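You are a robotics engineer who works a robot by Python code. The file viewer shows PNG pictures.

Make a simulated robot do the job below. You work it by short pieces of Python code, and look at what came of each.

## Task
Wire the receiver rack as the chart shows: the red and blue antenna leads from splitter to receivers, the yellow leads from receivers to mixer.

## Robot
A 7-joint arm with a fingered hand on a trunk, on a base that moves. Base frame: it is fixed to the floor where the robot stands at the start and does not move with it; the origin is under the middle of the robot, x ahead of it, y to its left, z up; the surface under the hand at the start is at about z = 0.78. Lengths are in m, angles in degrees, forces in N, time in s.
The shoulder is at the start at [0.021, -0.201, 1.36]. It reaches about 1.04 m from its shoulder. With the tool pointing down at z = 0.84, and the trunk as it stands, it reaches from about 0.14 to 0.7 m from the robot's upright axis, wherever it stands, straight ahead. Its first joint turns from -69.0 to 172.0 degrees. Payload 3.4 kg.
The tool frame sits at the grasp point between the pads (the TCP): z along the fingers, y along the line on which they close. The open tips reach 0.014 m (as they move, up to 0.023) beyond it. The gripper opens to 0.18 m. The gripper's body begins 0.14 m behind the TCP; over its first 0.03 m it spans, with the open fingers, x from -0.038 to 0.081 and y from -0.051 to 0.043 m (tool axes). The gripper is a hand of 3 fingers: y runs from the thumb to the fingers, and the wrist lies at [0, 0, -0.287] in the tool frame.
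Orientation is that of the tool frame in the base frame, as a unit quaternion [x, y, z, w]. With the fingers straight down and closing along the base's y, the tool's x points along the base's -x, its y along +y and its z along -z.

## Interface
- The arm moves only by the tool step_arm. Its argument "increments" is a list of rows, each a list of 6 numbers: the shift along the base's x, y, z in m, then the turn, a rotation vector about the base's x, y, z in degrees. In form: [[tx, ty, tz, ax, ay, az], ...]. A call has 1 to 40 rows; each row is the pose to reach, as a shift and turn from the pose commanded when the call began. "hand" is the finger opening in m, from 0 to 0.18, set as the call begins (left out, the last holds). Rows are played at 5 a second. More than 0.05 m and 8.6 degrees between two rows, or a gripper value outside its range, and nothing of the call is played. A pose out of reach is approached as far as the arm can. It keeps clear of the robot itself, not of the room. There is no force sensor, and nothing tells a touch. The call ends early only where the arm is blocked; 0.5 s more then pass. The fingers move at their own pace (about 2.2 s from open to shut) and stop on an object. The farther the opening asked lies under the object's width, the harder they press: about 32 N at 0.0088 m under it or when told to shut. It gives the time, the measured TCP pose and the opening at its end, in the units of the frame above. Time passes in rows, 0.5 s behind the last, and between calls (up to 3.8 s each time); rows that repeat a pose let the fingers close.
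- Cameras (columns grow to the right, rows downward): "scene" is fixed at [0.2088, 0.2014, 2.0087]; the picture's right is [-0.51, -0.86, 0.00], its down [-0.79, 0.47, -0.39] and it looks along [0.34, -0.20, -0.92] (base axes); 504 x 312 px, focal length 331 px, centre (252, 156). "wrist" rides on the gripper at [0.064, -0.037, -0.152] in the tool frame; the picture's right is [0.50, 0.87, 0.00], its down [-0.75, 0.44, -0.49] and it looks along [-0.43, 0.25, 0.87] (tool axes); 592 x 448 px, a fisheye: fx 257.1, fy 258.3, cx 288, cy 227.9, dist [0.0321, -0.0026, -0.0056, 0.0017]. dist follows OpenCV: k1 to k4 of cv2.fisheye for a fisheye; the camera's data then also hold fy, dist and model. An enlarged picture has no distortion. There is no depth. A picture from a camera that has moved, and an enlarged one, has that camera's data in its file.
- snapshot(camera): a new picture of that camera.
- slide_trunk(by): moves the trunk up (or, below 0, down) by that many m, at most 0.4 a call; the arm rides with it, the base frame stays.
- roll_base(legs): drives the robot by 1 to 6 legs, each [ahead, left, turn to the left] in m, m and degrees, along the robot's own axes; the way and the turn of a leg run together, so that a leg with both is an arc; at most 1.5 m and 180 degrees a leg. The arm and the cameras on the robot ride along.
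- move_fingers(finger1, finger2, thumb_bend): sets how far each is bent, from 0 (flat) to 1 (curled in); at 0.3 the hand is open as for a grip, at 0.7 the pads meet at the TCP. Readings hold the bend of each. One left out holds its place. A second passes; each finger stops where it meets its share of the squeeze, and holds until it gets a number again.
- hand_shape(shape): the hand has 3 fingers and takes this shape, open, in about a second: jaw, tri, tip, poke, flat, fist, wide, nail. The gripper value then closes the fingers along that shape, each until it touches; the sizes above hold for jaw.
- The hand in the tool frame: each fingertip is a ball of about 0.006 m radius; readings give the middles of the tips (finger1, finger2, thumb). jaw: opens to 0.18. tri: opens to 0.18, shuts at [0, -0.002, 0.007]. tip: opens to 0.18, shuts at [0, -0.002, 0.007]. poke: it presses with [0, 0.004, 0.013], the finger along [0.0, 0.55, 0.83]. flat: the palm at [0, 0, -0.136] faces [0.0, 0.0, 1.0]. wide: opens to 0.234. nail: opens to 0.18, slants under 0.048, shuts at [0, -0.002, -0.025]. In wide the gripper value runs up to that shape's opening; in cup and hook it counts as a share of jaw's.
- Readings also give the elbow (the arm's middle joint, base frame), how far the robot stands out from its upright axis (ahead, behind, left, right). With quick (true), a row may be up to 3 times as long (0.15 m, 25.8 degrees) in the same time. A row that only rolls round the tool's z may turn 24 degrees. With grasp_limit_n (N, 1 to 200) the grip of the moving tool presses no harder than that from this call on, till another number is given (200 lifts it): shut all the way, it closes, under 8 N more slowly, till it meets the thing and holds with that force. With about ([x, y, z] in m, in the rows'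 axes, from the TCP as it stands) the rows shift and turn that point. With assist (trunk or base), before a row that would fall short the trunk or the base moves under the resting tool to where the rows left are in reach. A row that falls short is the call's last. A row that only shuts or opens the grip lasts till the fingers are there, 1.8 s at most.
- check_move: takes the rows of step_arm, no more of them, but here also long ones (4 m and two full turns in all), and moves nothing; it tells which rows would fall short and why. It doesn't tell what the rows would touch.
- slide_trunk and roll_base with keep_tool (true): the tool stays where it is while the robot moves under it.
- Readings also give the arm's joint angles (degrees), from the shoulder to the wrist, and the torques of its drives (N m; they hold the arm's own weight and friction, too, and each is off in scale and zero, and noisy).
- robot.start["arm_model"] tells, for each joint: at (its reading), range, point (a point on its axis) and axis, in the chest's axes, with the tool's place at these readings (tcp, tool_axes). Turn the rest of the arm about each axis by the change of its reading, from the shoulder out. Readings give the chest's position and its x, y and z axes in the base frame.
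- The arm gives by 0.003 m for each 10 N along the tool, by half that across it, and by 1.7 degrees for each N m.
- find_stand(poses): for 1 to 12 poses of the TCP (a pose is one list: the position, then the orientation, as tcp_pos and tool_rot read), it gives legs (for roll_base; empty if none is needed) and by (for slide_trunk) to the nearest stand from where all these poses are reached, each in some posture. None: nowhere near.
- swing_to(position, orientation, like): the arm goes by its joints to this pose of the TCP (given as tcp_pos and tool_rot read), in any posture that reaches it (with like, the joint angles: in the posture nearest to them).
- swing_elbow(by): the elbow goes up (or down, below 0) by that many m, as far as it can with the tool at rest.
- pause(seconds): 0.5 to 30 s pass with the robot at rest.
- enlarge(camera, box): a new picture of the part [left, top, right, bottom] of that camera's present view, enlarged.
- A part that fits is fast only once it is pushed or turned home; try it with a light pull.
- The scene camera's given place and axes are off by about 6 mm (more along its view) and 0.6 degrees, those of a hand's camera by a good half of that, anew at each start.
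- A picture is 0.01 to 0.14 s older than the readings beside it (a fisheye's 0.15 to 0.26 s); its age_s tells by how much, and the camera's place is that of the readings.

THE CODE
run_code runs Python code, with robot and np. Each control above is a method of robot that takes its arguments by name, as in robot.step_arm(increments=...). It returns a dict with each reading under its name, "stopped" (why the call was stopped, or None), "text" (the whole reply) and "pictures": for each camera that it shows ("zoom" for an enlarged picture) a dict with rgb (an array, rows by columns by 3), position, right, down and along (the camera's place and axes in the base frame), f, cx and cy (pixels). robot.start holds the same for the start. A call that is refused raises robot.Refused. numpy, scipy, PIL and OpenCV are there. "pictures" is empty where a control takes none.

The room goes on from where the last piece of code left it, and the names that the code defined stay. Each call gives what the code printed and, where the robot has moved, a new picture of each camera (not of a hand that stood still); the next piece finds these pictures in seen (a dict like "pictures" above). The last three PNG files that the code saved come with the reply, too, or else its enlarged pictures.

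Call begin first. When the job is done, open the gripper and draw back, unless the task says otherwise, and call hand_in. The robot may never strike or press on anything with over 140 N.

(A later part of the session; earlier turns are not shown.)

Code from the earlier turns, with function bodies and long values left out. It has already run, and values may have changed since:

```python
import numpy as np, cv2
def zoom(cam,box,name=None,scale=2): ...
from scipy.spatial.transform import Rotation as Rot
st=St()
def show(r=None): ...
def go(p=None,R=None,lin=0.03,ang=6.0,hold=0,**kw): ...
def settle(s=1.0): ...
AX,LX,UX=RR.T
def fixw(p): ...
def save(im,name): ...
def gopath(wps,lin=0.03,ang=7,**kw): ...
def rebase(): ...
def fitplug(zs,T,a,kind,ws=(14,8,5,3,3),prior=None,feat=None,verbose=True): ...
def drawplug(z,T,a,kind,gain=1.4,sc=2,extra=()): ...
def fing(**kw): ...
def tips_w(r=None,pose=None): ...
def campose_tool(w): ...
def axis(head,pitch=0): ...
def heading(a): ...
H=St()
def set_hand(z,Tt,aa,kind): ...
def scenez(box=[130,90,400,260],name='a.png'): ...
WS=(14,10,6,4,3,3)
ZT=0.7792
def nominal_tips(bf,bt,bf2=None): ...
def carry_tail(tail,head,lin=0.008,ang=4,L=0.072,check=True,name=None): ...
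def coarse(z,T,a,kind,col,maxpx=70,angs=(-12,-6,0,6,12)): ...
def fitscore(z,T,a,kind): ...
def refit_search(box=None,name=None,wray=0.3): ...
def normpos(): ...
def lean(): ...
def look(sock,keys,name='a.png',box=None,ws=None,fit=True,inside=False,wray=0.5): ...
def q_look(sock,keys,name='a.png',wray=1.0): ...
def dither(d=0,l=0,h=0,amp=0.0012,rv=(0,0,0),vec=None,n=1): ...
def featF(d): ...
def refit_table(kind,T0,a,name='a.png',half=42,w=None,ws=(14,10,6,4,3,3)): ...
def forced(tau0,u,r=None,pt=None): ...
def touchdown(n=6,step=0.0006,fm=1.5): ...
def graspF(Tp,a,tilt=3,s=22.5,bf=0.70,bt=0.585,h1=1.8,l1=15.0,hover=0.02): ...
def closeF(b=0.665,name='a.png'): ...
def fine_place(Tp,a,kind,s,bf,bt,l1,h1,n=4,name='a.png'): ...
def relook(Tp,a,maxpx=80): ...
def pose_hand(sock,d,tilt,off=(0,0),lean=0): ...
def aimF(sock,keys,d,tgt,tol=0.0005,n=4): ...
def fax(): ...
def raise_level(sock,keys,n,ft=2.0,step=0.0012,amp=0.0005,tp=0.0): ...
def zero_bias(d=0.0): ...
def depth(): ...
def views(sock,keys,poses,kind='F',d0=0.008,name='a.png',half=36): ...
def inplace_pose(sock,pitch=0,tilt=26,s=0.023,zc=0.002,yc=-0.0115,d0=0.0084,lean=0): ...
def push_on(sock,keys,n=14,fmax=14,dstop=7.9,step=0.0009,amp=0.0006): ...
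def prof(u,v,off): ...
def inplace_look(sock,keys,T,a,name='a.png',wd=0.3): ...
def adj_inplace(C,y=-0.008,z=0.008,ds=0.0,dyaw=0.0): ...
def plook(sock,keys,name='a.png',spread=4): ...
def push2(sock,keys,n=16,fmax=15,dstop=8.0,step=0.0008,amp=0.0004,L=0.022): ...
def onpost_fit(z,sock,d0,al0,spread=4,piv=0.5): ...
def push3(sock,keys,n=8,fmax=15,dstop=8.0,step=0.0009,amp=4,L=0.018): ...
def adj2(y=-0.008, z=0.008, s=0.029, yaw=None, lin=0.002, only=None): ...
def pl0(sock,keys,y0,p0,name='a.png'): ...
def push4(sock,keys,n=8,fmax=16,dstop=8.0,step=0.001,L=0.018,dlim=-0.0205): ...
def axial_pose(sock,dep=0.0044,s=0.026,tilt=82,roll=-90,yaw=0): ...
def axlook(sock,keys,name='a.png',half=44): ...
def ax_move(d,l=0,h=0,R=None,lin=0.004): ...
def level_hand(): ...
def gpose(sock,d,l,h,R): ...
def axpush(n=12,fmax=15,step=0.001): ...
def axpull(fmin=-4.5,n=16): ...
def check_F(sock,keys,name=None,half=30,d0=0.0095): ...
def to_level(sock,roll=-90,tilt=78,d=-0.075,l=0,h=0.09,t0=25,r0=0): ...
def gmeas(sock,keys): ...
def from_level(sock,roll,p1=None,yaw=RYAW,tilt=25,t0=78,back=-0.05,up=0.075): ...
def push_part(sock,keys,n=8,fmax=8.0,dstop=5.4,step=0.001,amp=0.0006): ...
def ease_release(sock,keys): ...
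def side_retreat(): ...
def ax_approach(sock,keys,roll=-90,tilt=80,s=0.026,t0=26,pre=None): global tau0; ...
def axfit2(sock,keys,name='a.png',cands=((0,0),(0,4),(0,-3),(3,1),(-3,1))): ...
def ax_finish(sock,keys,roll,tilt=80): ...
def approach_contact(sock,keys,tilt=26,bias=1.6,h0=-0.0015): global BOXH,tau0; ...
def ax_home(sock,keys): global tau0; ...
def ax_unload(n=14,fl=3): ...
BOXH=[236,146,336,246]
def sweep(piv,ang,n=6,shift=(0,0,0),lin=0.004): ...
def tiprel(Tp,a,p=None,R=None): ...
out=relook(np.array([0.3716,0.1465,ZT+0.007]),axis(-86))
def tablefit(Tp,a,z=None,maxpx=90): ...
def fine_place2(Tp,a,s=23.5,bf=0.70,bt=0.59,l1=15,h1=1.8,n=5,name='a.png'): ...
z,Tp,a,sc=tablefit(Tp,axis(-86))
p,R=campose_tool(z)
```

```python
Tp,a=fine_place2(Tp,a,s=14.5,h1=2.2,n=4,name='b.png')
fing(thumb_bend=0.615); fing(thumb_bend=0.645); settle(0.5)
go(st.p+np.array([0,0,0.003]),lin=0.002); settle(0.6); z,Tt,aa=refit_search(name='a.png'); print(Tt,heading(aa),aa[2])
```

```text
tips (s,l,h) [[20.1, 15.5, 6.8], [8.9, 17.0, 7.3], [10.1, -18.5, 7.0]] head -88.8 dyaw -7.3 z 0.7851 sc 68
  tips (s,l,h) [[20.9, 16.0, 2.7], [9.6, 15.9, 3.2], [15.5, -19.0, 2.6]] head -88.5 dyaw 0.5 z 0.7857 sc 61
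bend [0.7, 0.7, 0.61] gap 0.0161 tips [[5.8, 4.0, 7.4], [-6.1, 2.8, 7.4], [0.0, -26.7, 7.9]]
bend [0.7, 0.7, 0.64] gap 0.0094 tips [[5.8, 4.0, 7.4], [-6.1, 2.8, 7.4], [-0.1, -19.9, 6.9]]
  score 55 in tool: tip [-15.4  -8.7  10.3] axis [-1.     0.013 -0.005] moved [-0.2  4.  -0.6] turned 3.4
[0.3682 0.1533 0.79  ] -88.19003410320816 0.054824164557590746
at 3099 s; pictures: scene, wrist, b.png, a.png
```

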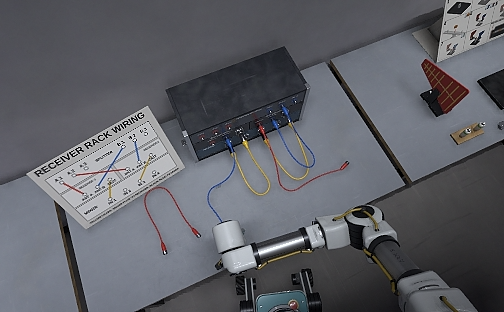

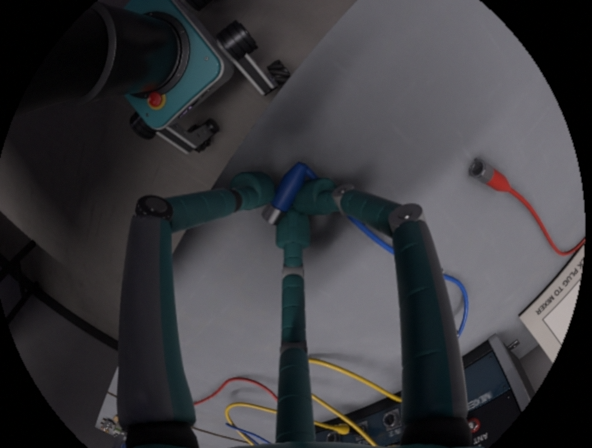

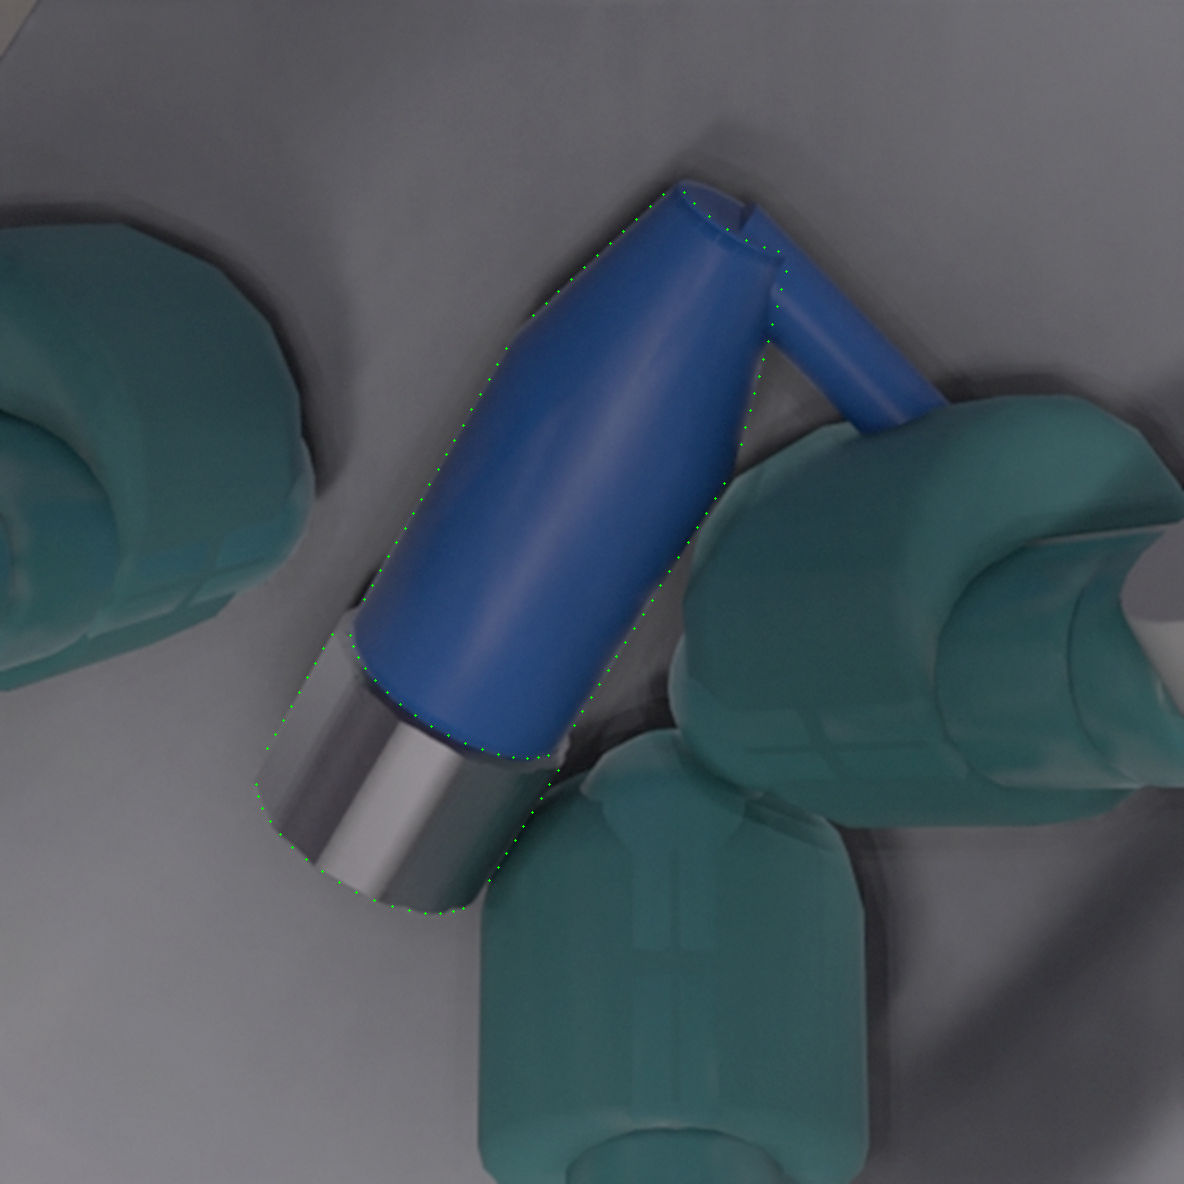

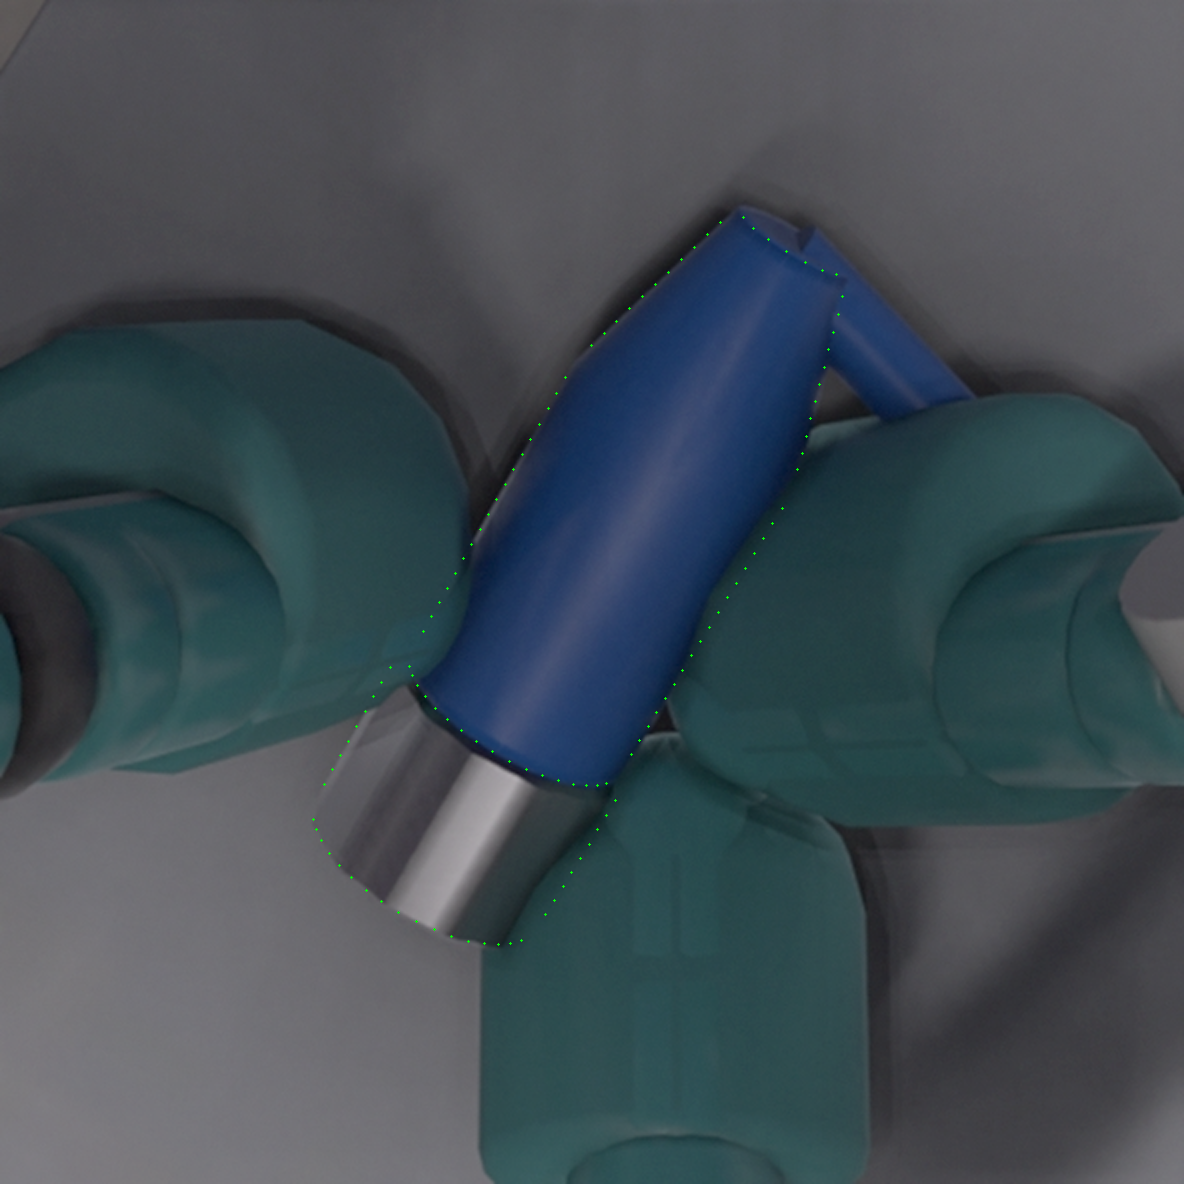

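```python
tl=st.p+st.R.apply(H.Tt-H.at*0.044); print(tl)
carry_tail([0.385,0.182,tl[2]],-130,L=0.044,lin=0.004,ang=3,name='b.png')
go(st.p+np.array([0,0,-0.003]),lin=0.001); settle(0.5)
fing(thumb_bend=0.615); fing(thumb_bend=0.59); settle(0.8)
Tp=st.p+st.R.apply(H.Tt); a=st.R.apply(H.at)
z,Tp,a,sc=tablefit(Tp,a); p,R=campose_tool(z); print(Tp,heading(a),sc,tiprel(Tp,a,p,R).round(1)); save(drawplug(z,Tp,a,'F'),'a.png')
```

```text
[0.3666 0.1966 0.7862]
  score 51 in tool: tip [-15.3  -8.7   9.9] axis [-1.     0.008 -0.014] moved [ 0.1 -0.  -0.4] turned 0.6
  bend [0.7, 0.7, 0.64] 0.0094 q [ 36.   4. -89.  99.  37. -97. 108.]
bend [0.7, 0.7, 0.61] gap 0.0161 tips [[5.8, 3.1, 6.1], [-5.8, 2.8, 8.2], [-0.2, -27.1, 7.1]]
bend [0.7, 0.7, 0.59] gap 0.0197 tips [[5.8, 3.1, 6.1], [-5.8, 2.8, 8.2], [0.3, -30.8, 6.9]]
[0.3548 0.1487 0.7858] -131.5999731763942 65.84588 [[ 21.9  14.5   3.2]
 [ 10.6  14.8   3.8]
 [ 15.5 -20.4   3.5]]
at 3107 s; pictures: scene, wrist, b.png, a.png
```

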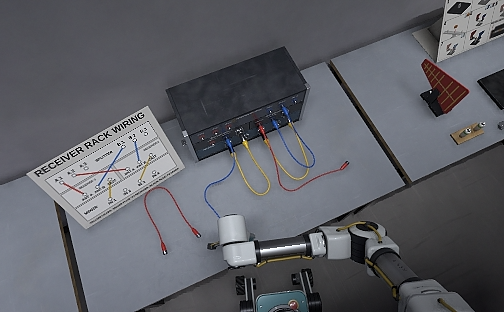

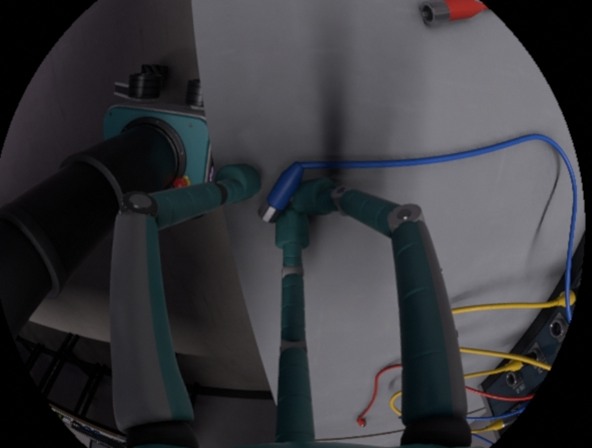

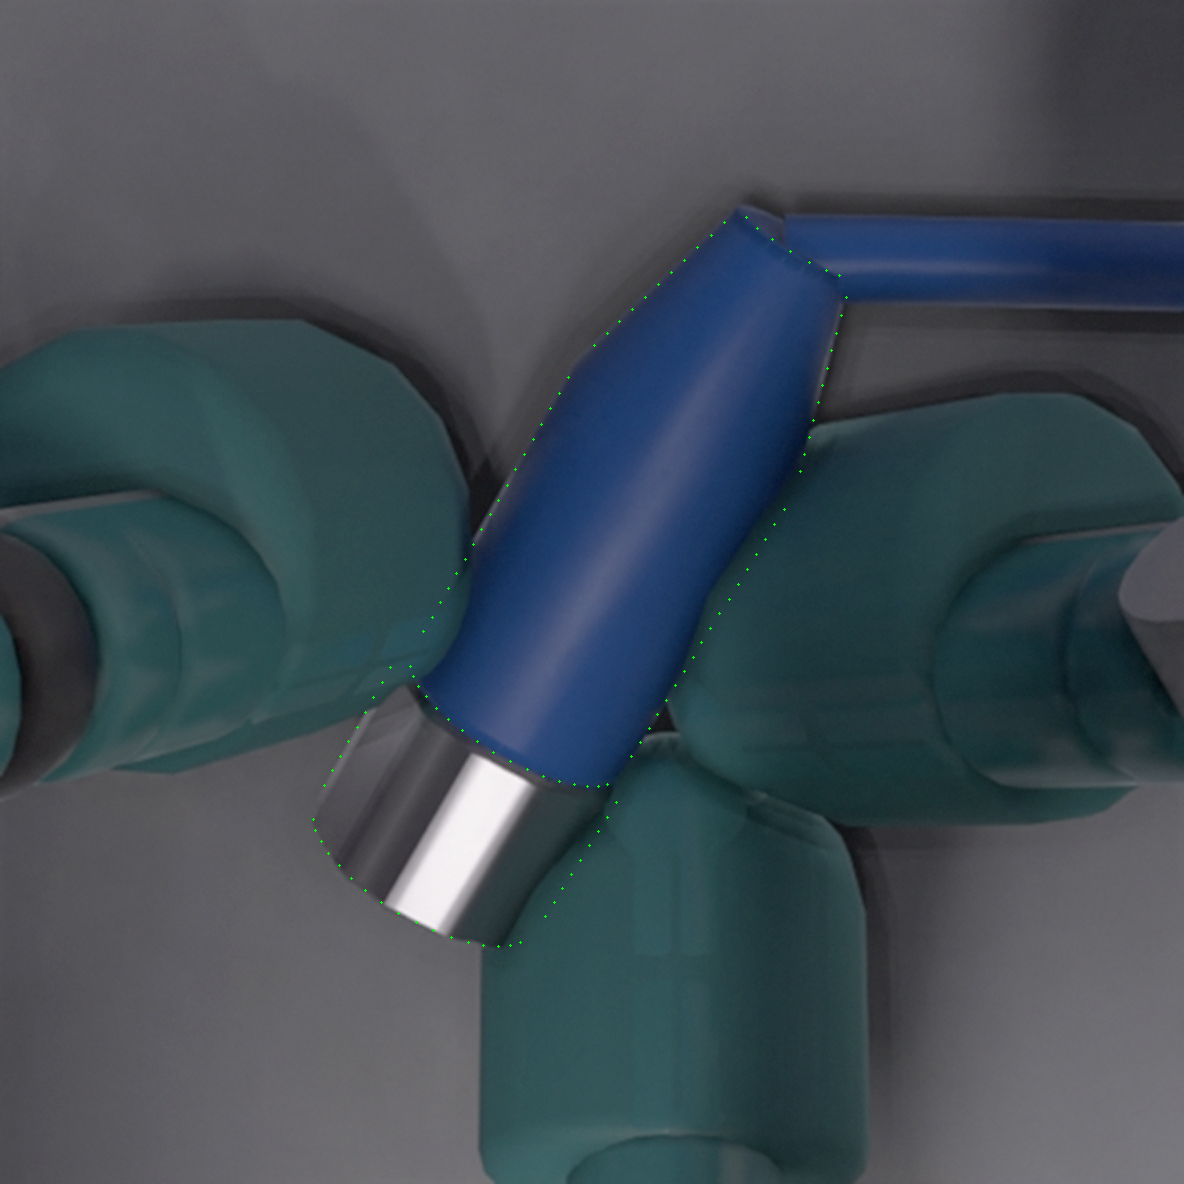

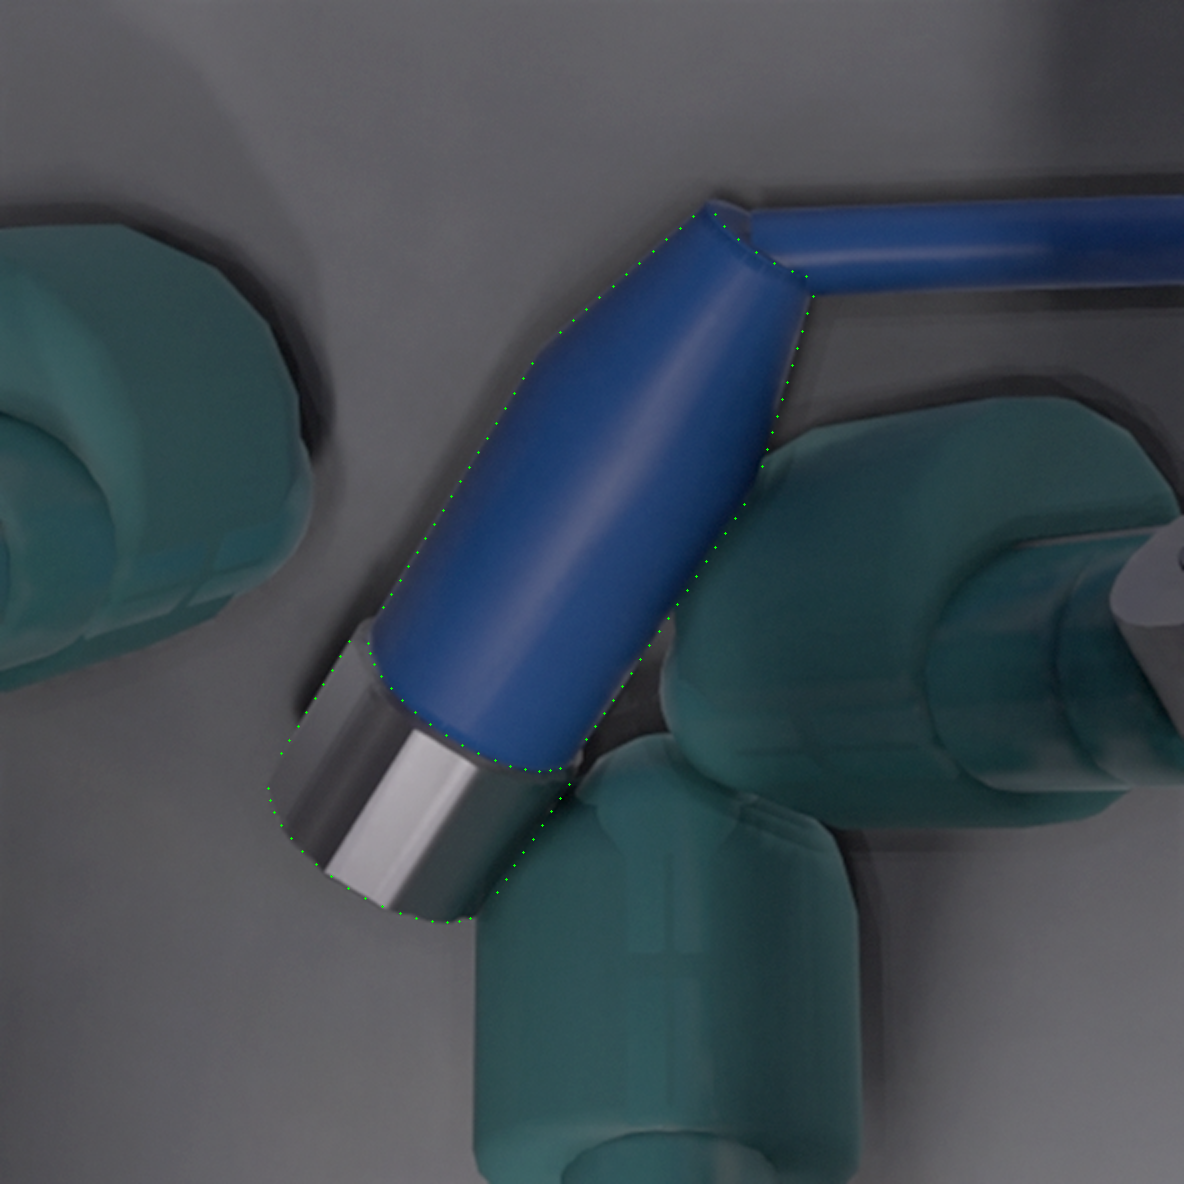

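```python
a0=axis(heading(a)); l=np.cross([0,0,1],a0)
go(st.p+l*0.0015,lin=0.002)
go(st.p-a0*0.008,lin=0.002); settle(0.8)
Tp,a=fine_place2(Tp,a,s=24,h1=1.8,n=4,name='b.png'); print((tips_w()[:,2]-ZT)*1000)
closeF(0.65)
```

```text
tips (s,l,h) [[28.7, 16.4, 2.7], [17.4, 16.6, 3.2], [22.6, -18.5, 2.9]] head -131.3 dyaw -0.8 z 0.7860 sc 68
  tips (s,l,h) [[29.8, 14.9, 2.0], [18.5, 15.1, 2.6], [23.7, -20.0, 2.2]] head -131.3 dyaw -0.8 z 0.7857 sc 66
[10.8261  9.2892 10.3007]
bend [0.7, 0.7, 0.61] gap 0.0157 tips [[5.8, 3.1, 6.1], [-5.8, 2.8, 8.2], [-0.3, -27.2, 7.5]]
bend [0.69, 0.7, 0.64] gap 0.0082 tips [[4.9, 4.3, 7.7], [-4.8, 4.3, 7.1], [0.4, -17.9, 6.8]]
[0.69, 0.7, 0.64] [[0.0065, 0.0039, 0.0074], [-0.0056, 0.0039, 0.008], [0.0004, -0.0179, 0.0068]]
  score 42 in tool: tip [-23.2  -7.1  10.5] axis [-0.996  0.034  0.08 ] moved [ 0.6  5.  -0.2] turned 3.0
  height 14.8 head -128.5 pitch -1.8 z at grip 8.6
at 3115 s; pictures: scene, wrist, b.png, a.png
```

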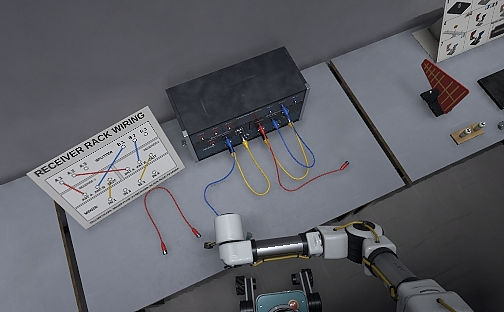

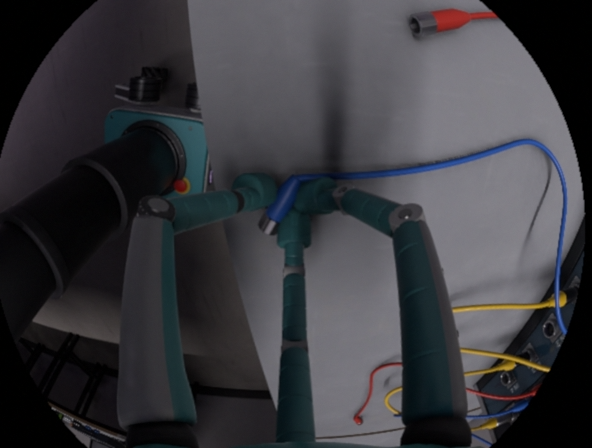

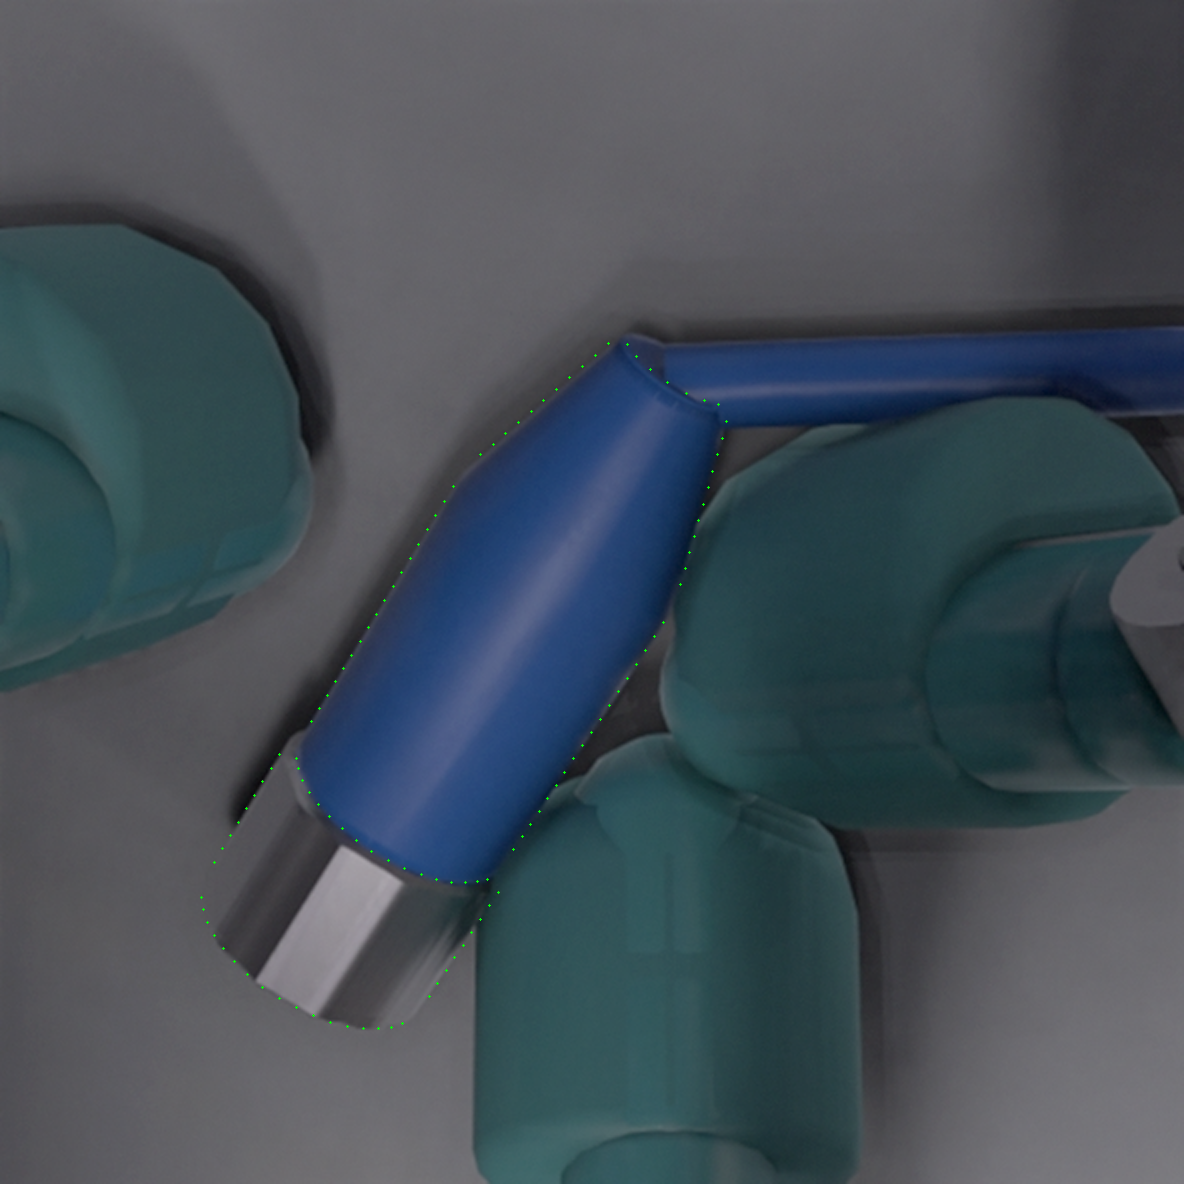

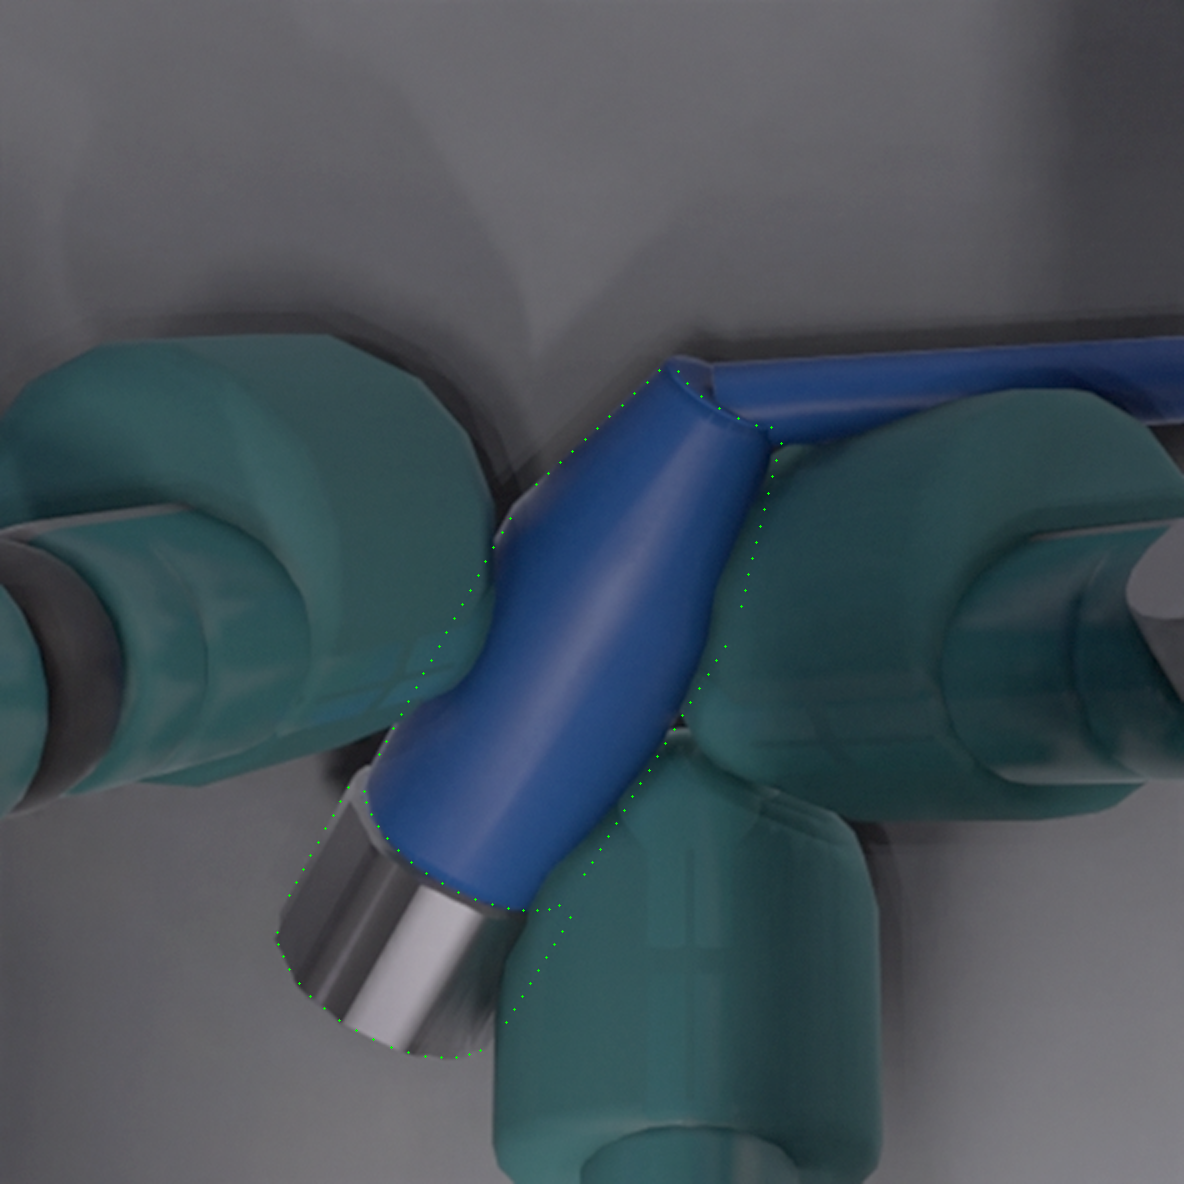

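```python
ok=carry_tail([0.40,0.14,ZT+0.09],-125,L=0.044,lin=0.008)
if ok: ok=carry_tail([0.41,0.04,ZT+0.18],-100,L=0.044,lin=0.008,name='a.png')
scenez([130,80,420,270],'c.png'); print(ok)
```

```text
score 53 in tool: tip [-24.3  -6.7  12.2] axis [-0.998  0.038  0.058] moved [-1.1  0.4  1.8] turned 1.3
  bend [0.69, 0.7, 0.64] 0.0082 q [  45.    8.  -86.  108.   47. -103.  107.]
  score 59 in tool: tip [-24.2  -6.8  11.9] axis [-0.998  0.037  0.052] moved [ 0.1 -0.1 -0.3] turned 0.3
  bend [0.69, 0.7, 0.64] 0.0081 q [  62.   20.  -86.  119.   64. -101.   83.]
True
at 3123 s; pictures: scene, wrist, a.png, c.png
```

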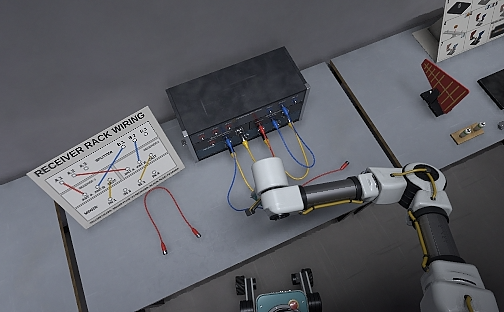

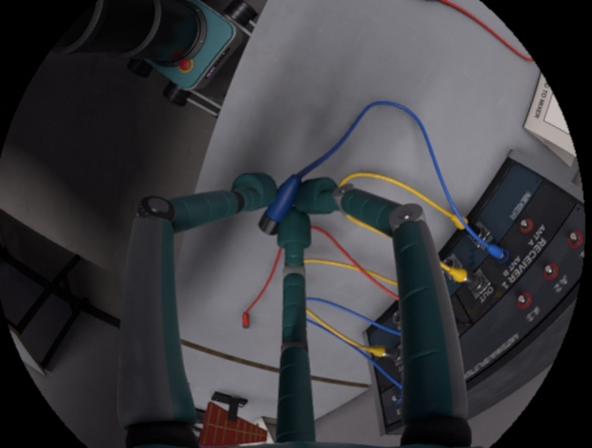

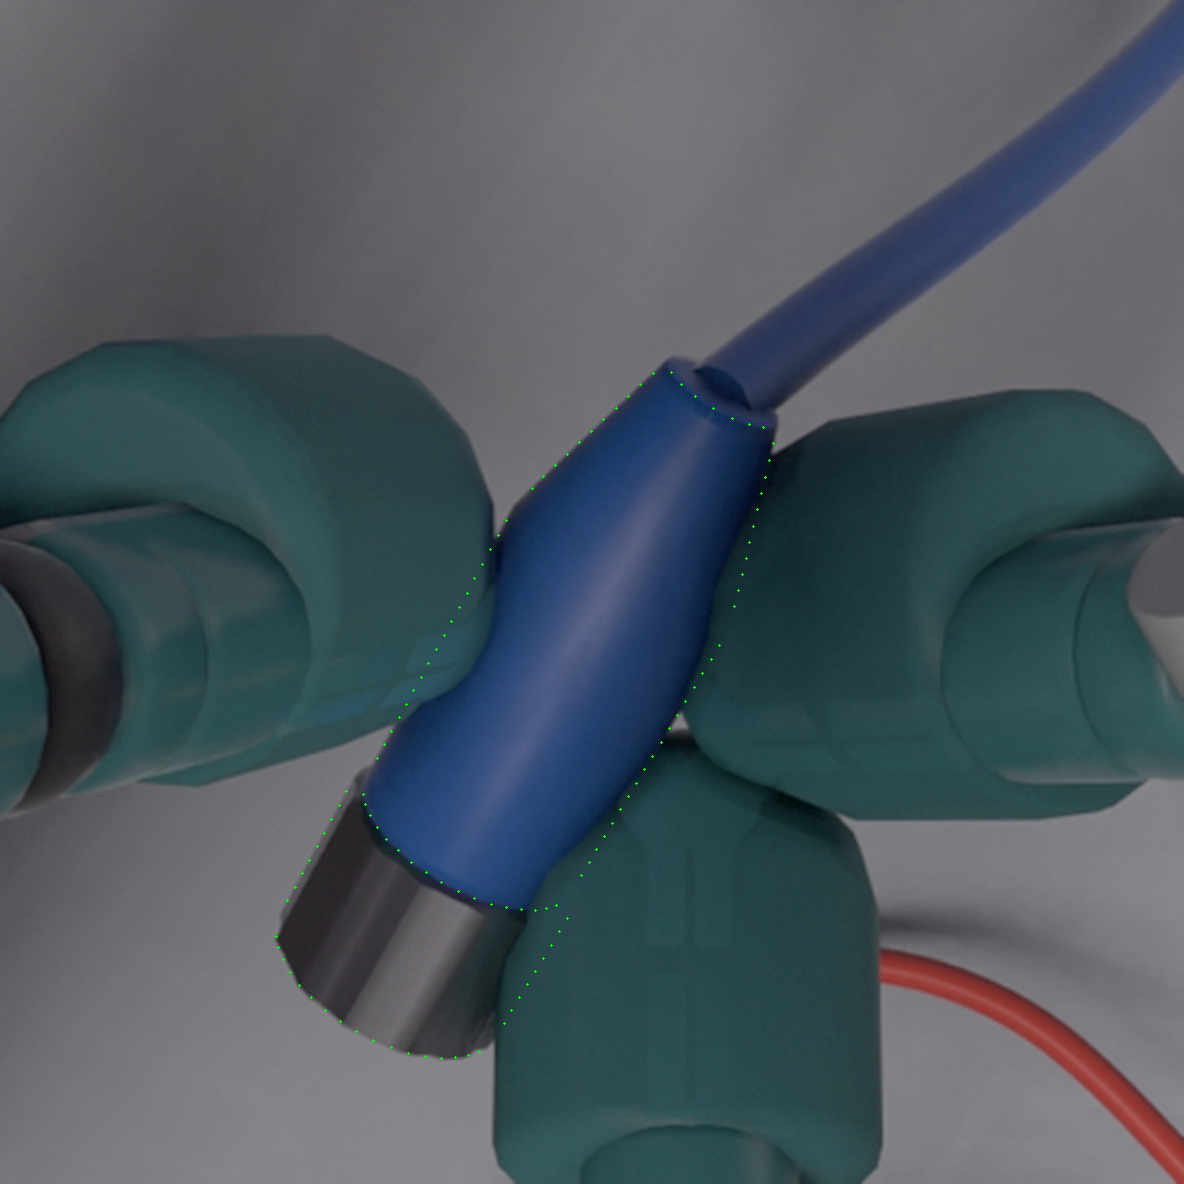

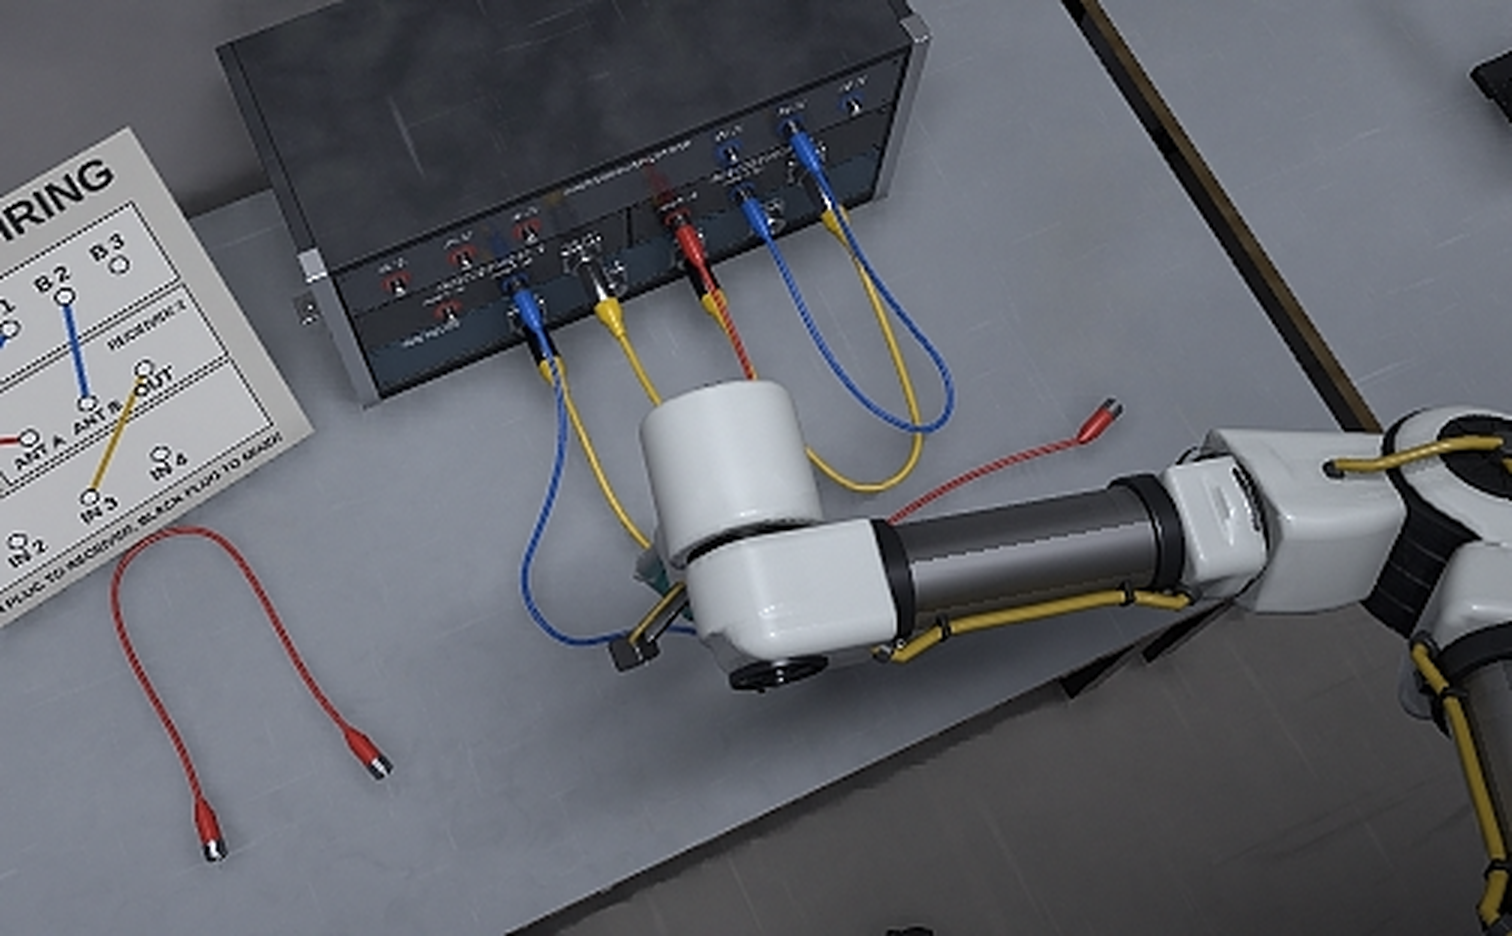

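```python
sock='B1'
ok=carry_tail([0.46,-0.06,ZT+0.21],-60,L=0.044,lin=0.008)
if ok: ok=carry_tail([0.54,-0.13,ZT+0.22],-15,L=0.044,lin=0.008)
if ok:
    p,R=pose_hand(sock,-0.045,26,(0.003,0.012)); gopath([(p-AX*0.03+UX*0.02,R),(p,R)],lin=0.008,ang=3); settle(1); rebase(); refit_search(name='a.png')
scenez([130,80,420,270],'c.png'); print(ok); show()
```

```text
score 57 in tool: tip [-24.   -6.8  11.4] axis [-0.998  0.035  0.046] moved [ 0.2 -0.1 -0.5] turned 0.4
  bend [0.69, 0.7, 0.64] 0.0082 q [ 71.  27. -86. 112.  70. -93.  31.]
  score 49 in tool: tip [-24.3  -6.9  11.5] axis [-0.999  0.031  0.025] moved [-0.3 -0.   0.1] turned 1.2
  bend [0.69, 0.7, 0.64] 0.0081 q [ 76.  24. -87.  94.  74. -87. -28.]
  score 50 in tool: tip [-23.9  -6.9  11.1] axis [-0.998  0.037  0.043] moved [ 0.5 -0.1 -0.4] turned 1.1
True
t 3135.6 pos [ 0.6296 -0.1441  0.9736] dp [-0.5953  0.4595 -0.1908] drot [ 0.01 -0.04 -0.07] gap 0.0081 stop None 
  q [70.2, 28.4, -92.2, 98.0, 47.3, -66.9, -28.5] tau [21.44, -0.04, 7.85, 3.04, -1.14, 0.17, 0.01]
at 3136 s; pictures: scene, wrist, a.png, c.png
```

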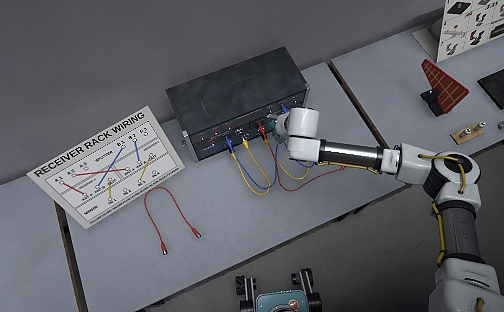

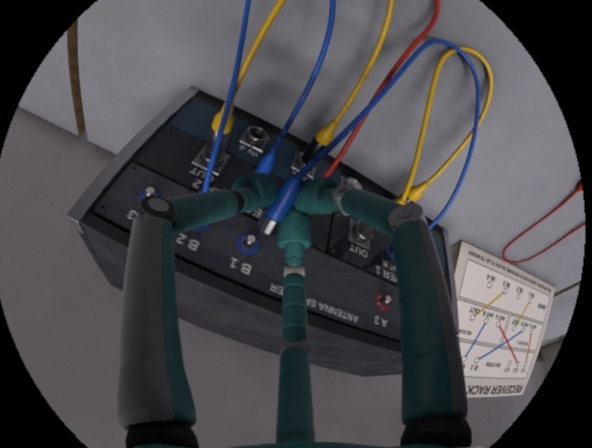

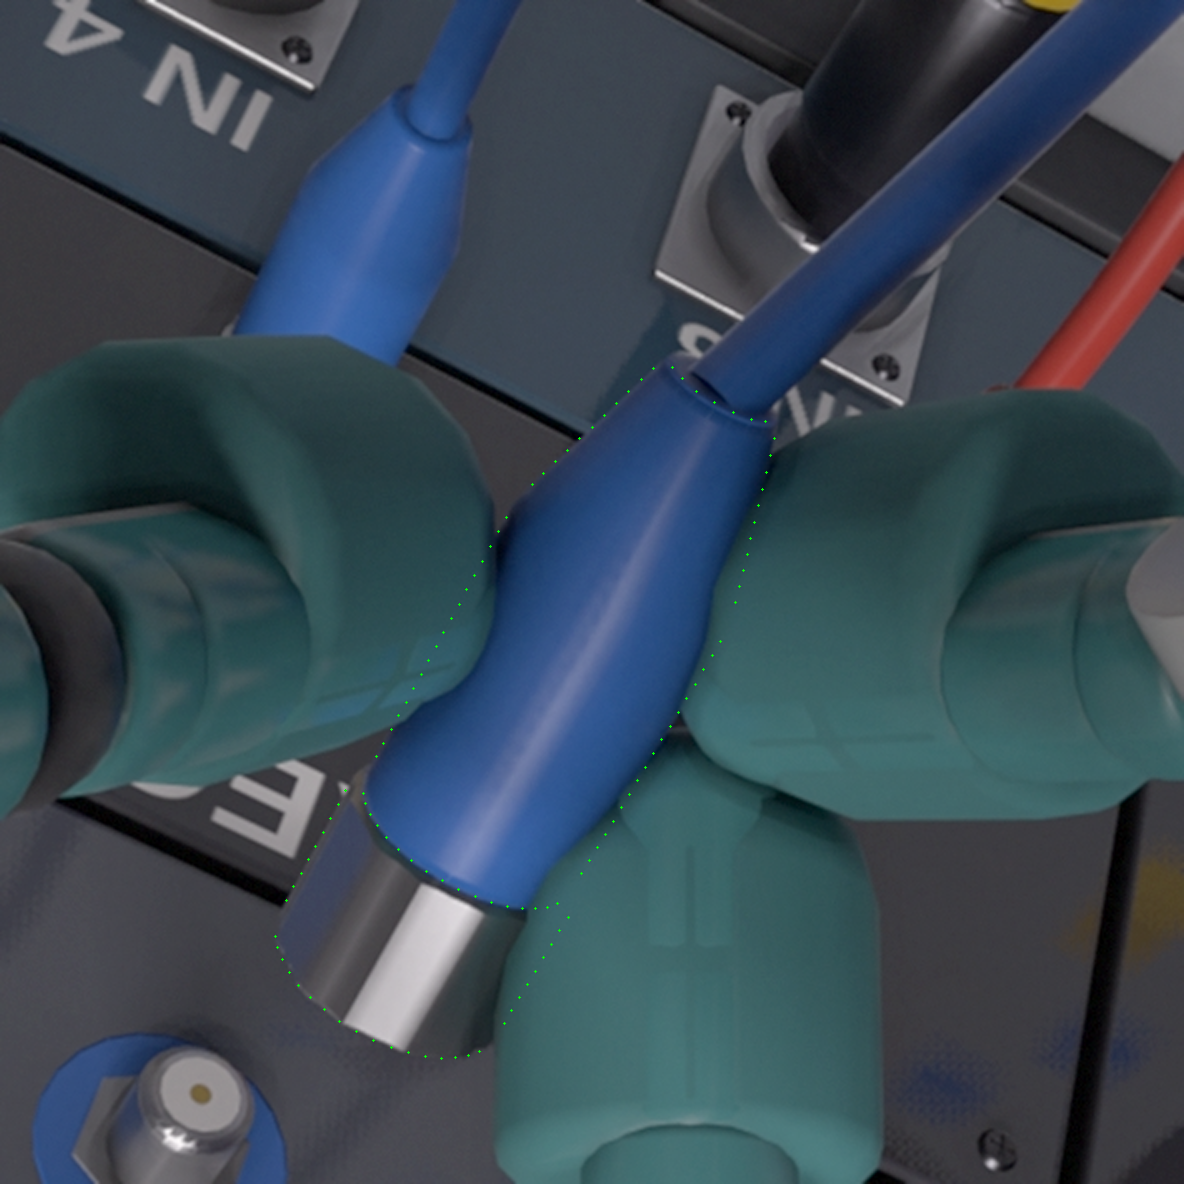

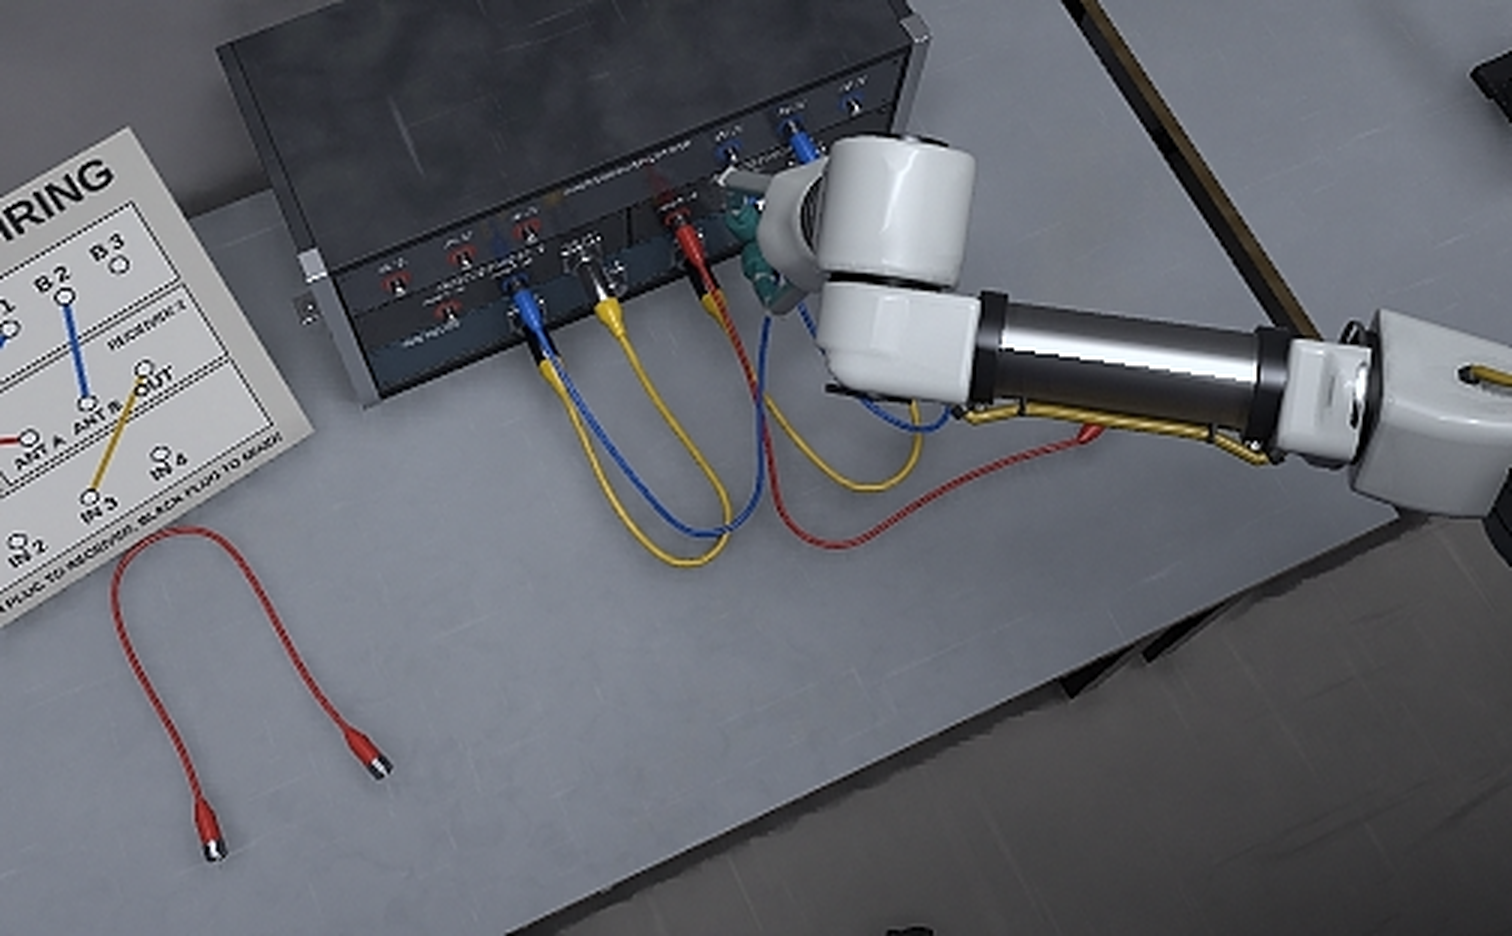

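```python
keys=['B3','A3','B1']
k2=approach_contact(sock,keys); print(k2, normpos())
```

```text
cam corr (d,l,h) [ 1.14  0.53 -0.35] {'B3': 0.1, 'B1': 0.09} [-23.7  -6.9  10.9] [-0.998  0.037  0.051] 171.27 47
   aim [-10.58   2.16   0.23] [-0.1 23. ] 0 50
   aim [-1.91 -1.47 -1.72] [-0.  23.1] 0 45
   aim [-3.28 -0.38 -2.42] [ 0.2 21.5] 0 48
e [-1.73 -0.97 -2.06] norm [-0.68 -3.33] y/p [ 0.3 20.9] F 0.2 fv [ 0.3 -0.2 -0. ] eff 4.2 cc 0 sc 45 fx [6.0, -5.6]
e [-1.45  0.21 -1.01] norm [ 0.46 -2.07] y/p [ 0.3 21. ] F -0.1 fv [-0.3 -0.1  0.3] eff 4.1 cc 0 sc 50 fx [6.0, -5.6]
e [ 0.34 -0.47 -2.03] norm [-0.53 -1.78] y/p [ 0.5 21. ] F 0.3 fv [ 0.9 -0.3 -0.5] eff 4.2 cc 0 sc 49 fx [6.0, -5.6]
e [ 0.68  0.13 -0.77] norm [ 0.01 -0.28] y/p [ 1.1 22.3] F 0.7 fv [ 1.  -0.4 -0.2] eff 2.7 cc 0 sc 46 fx [6.2, -5.6]
e [ 1.28  0.03 -0.92] norm [-0.19  0.01] y/p [ 1.7 23.7] F 1.4 fv [ 1.7 -0.5 -0.2] eff 1.1 cc 0 sc 46 fx [6.2, -4.6]
['B3', 'A3'] [-0.1942  0.0145]
at 3149 s; pictures: scene, wrist, a.png
```

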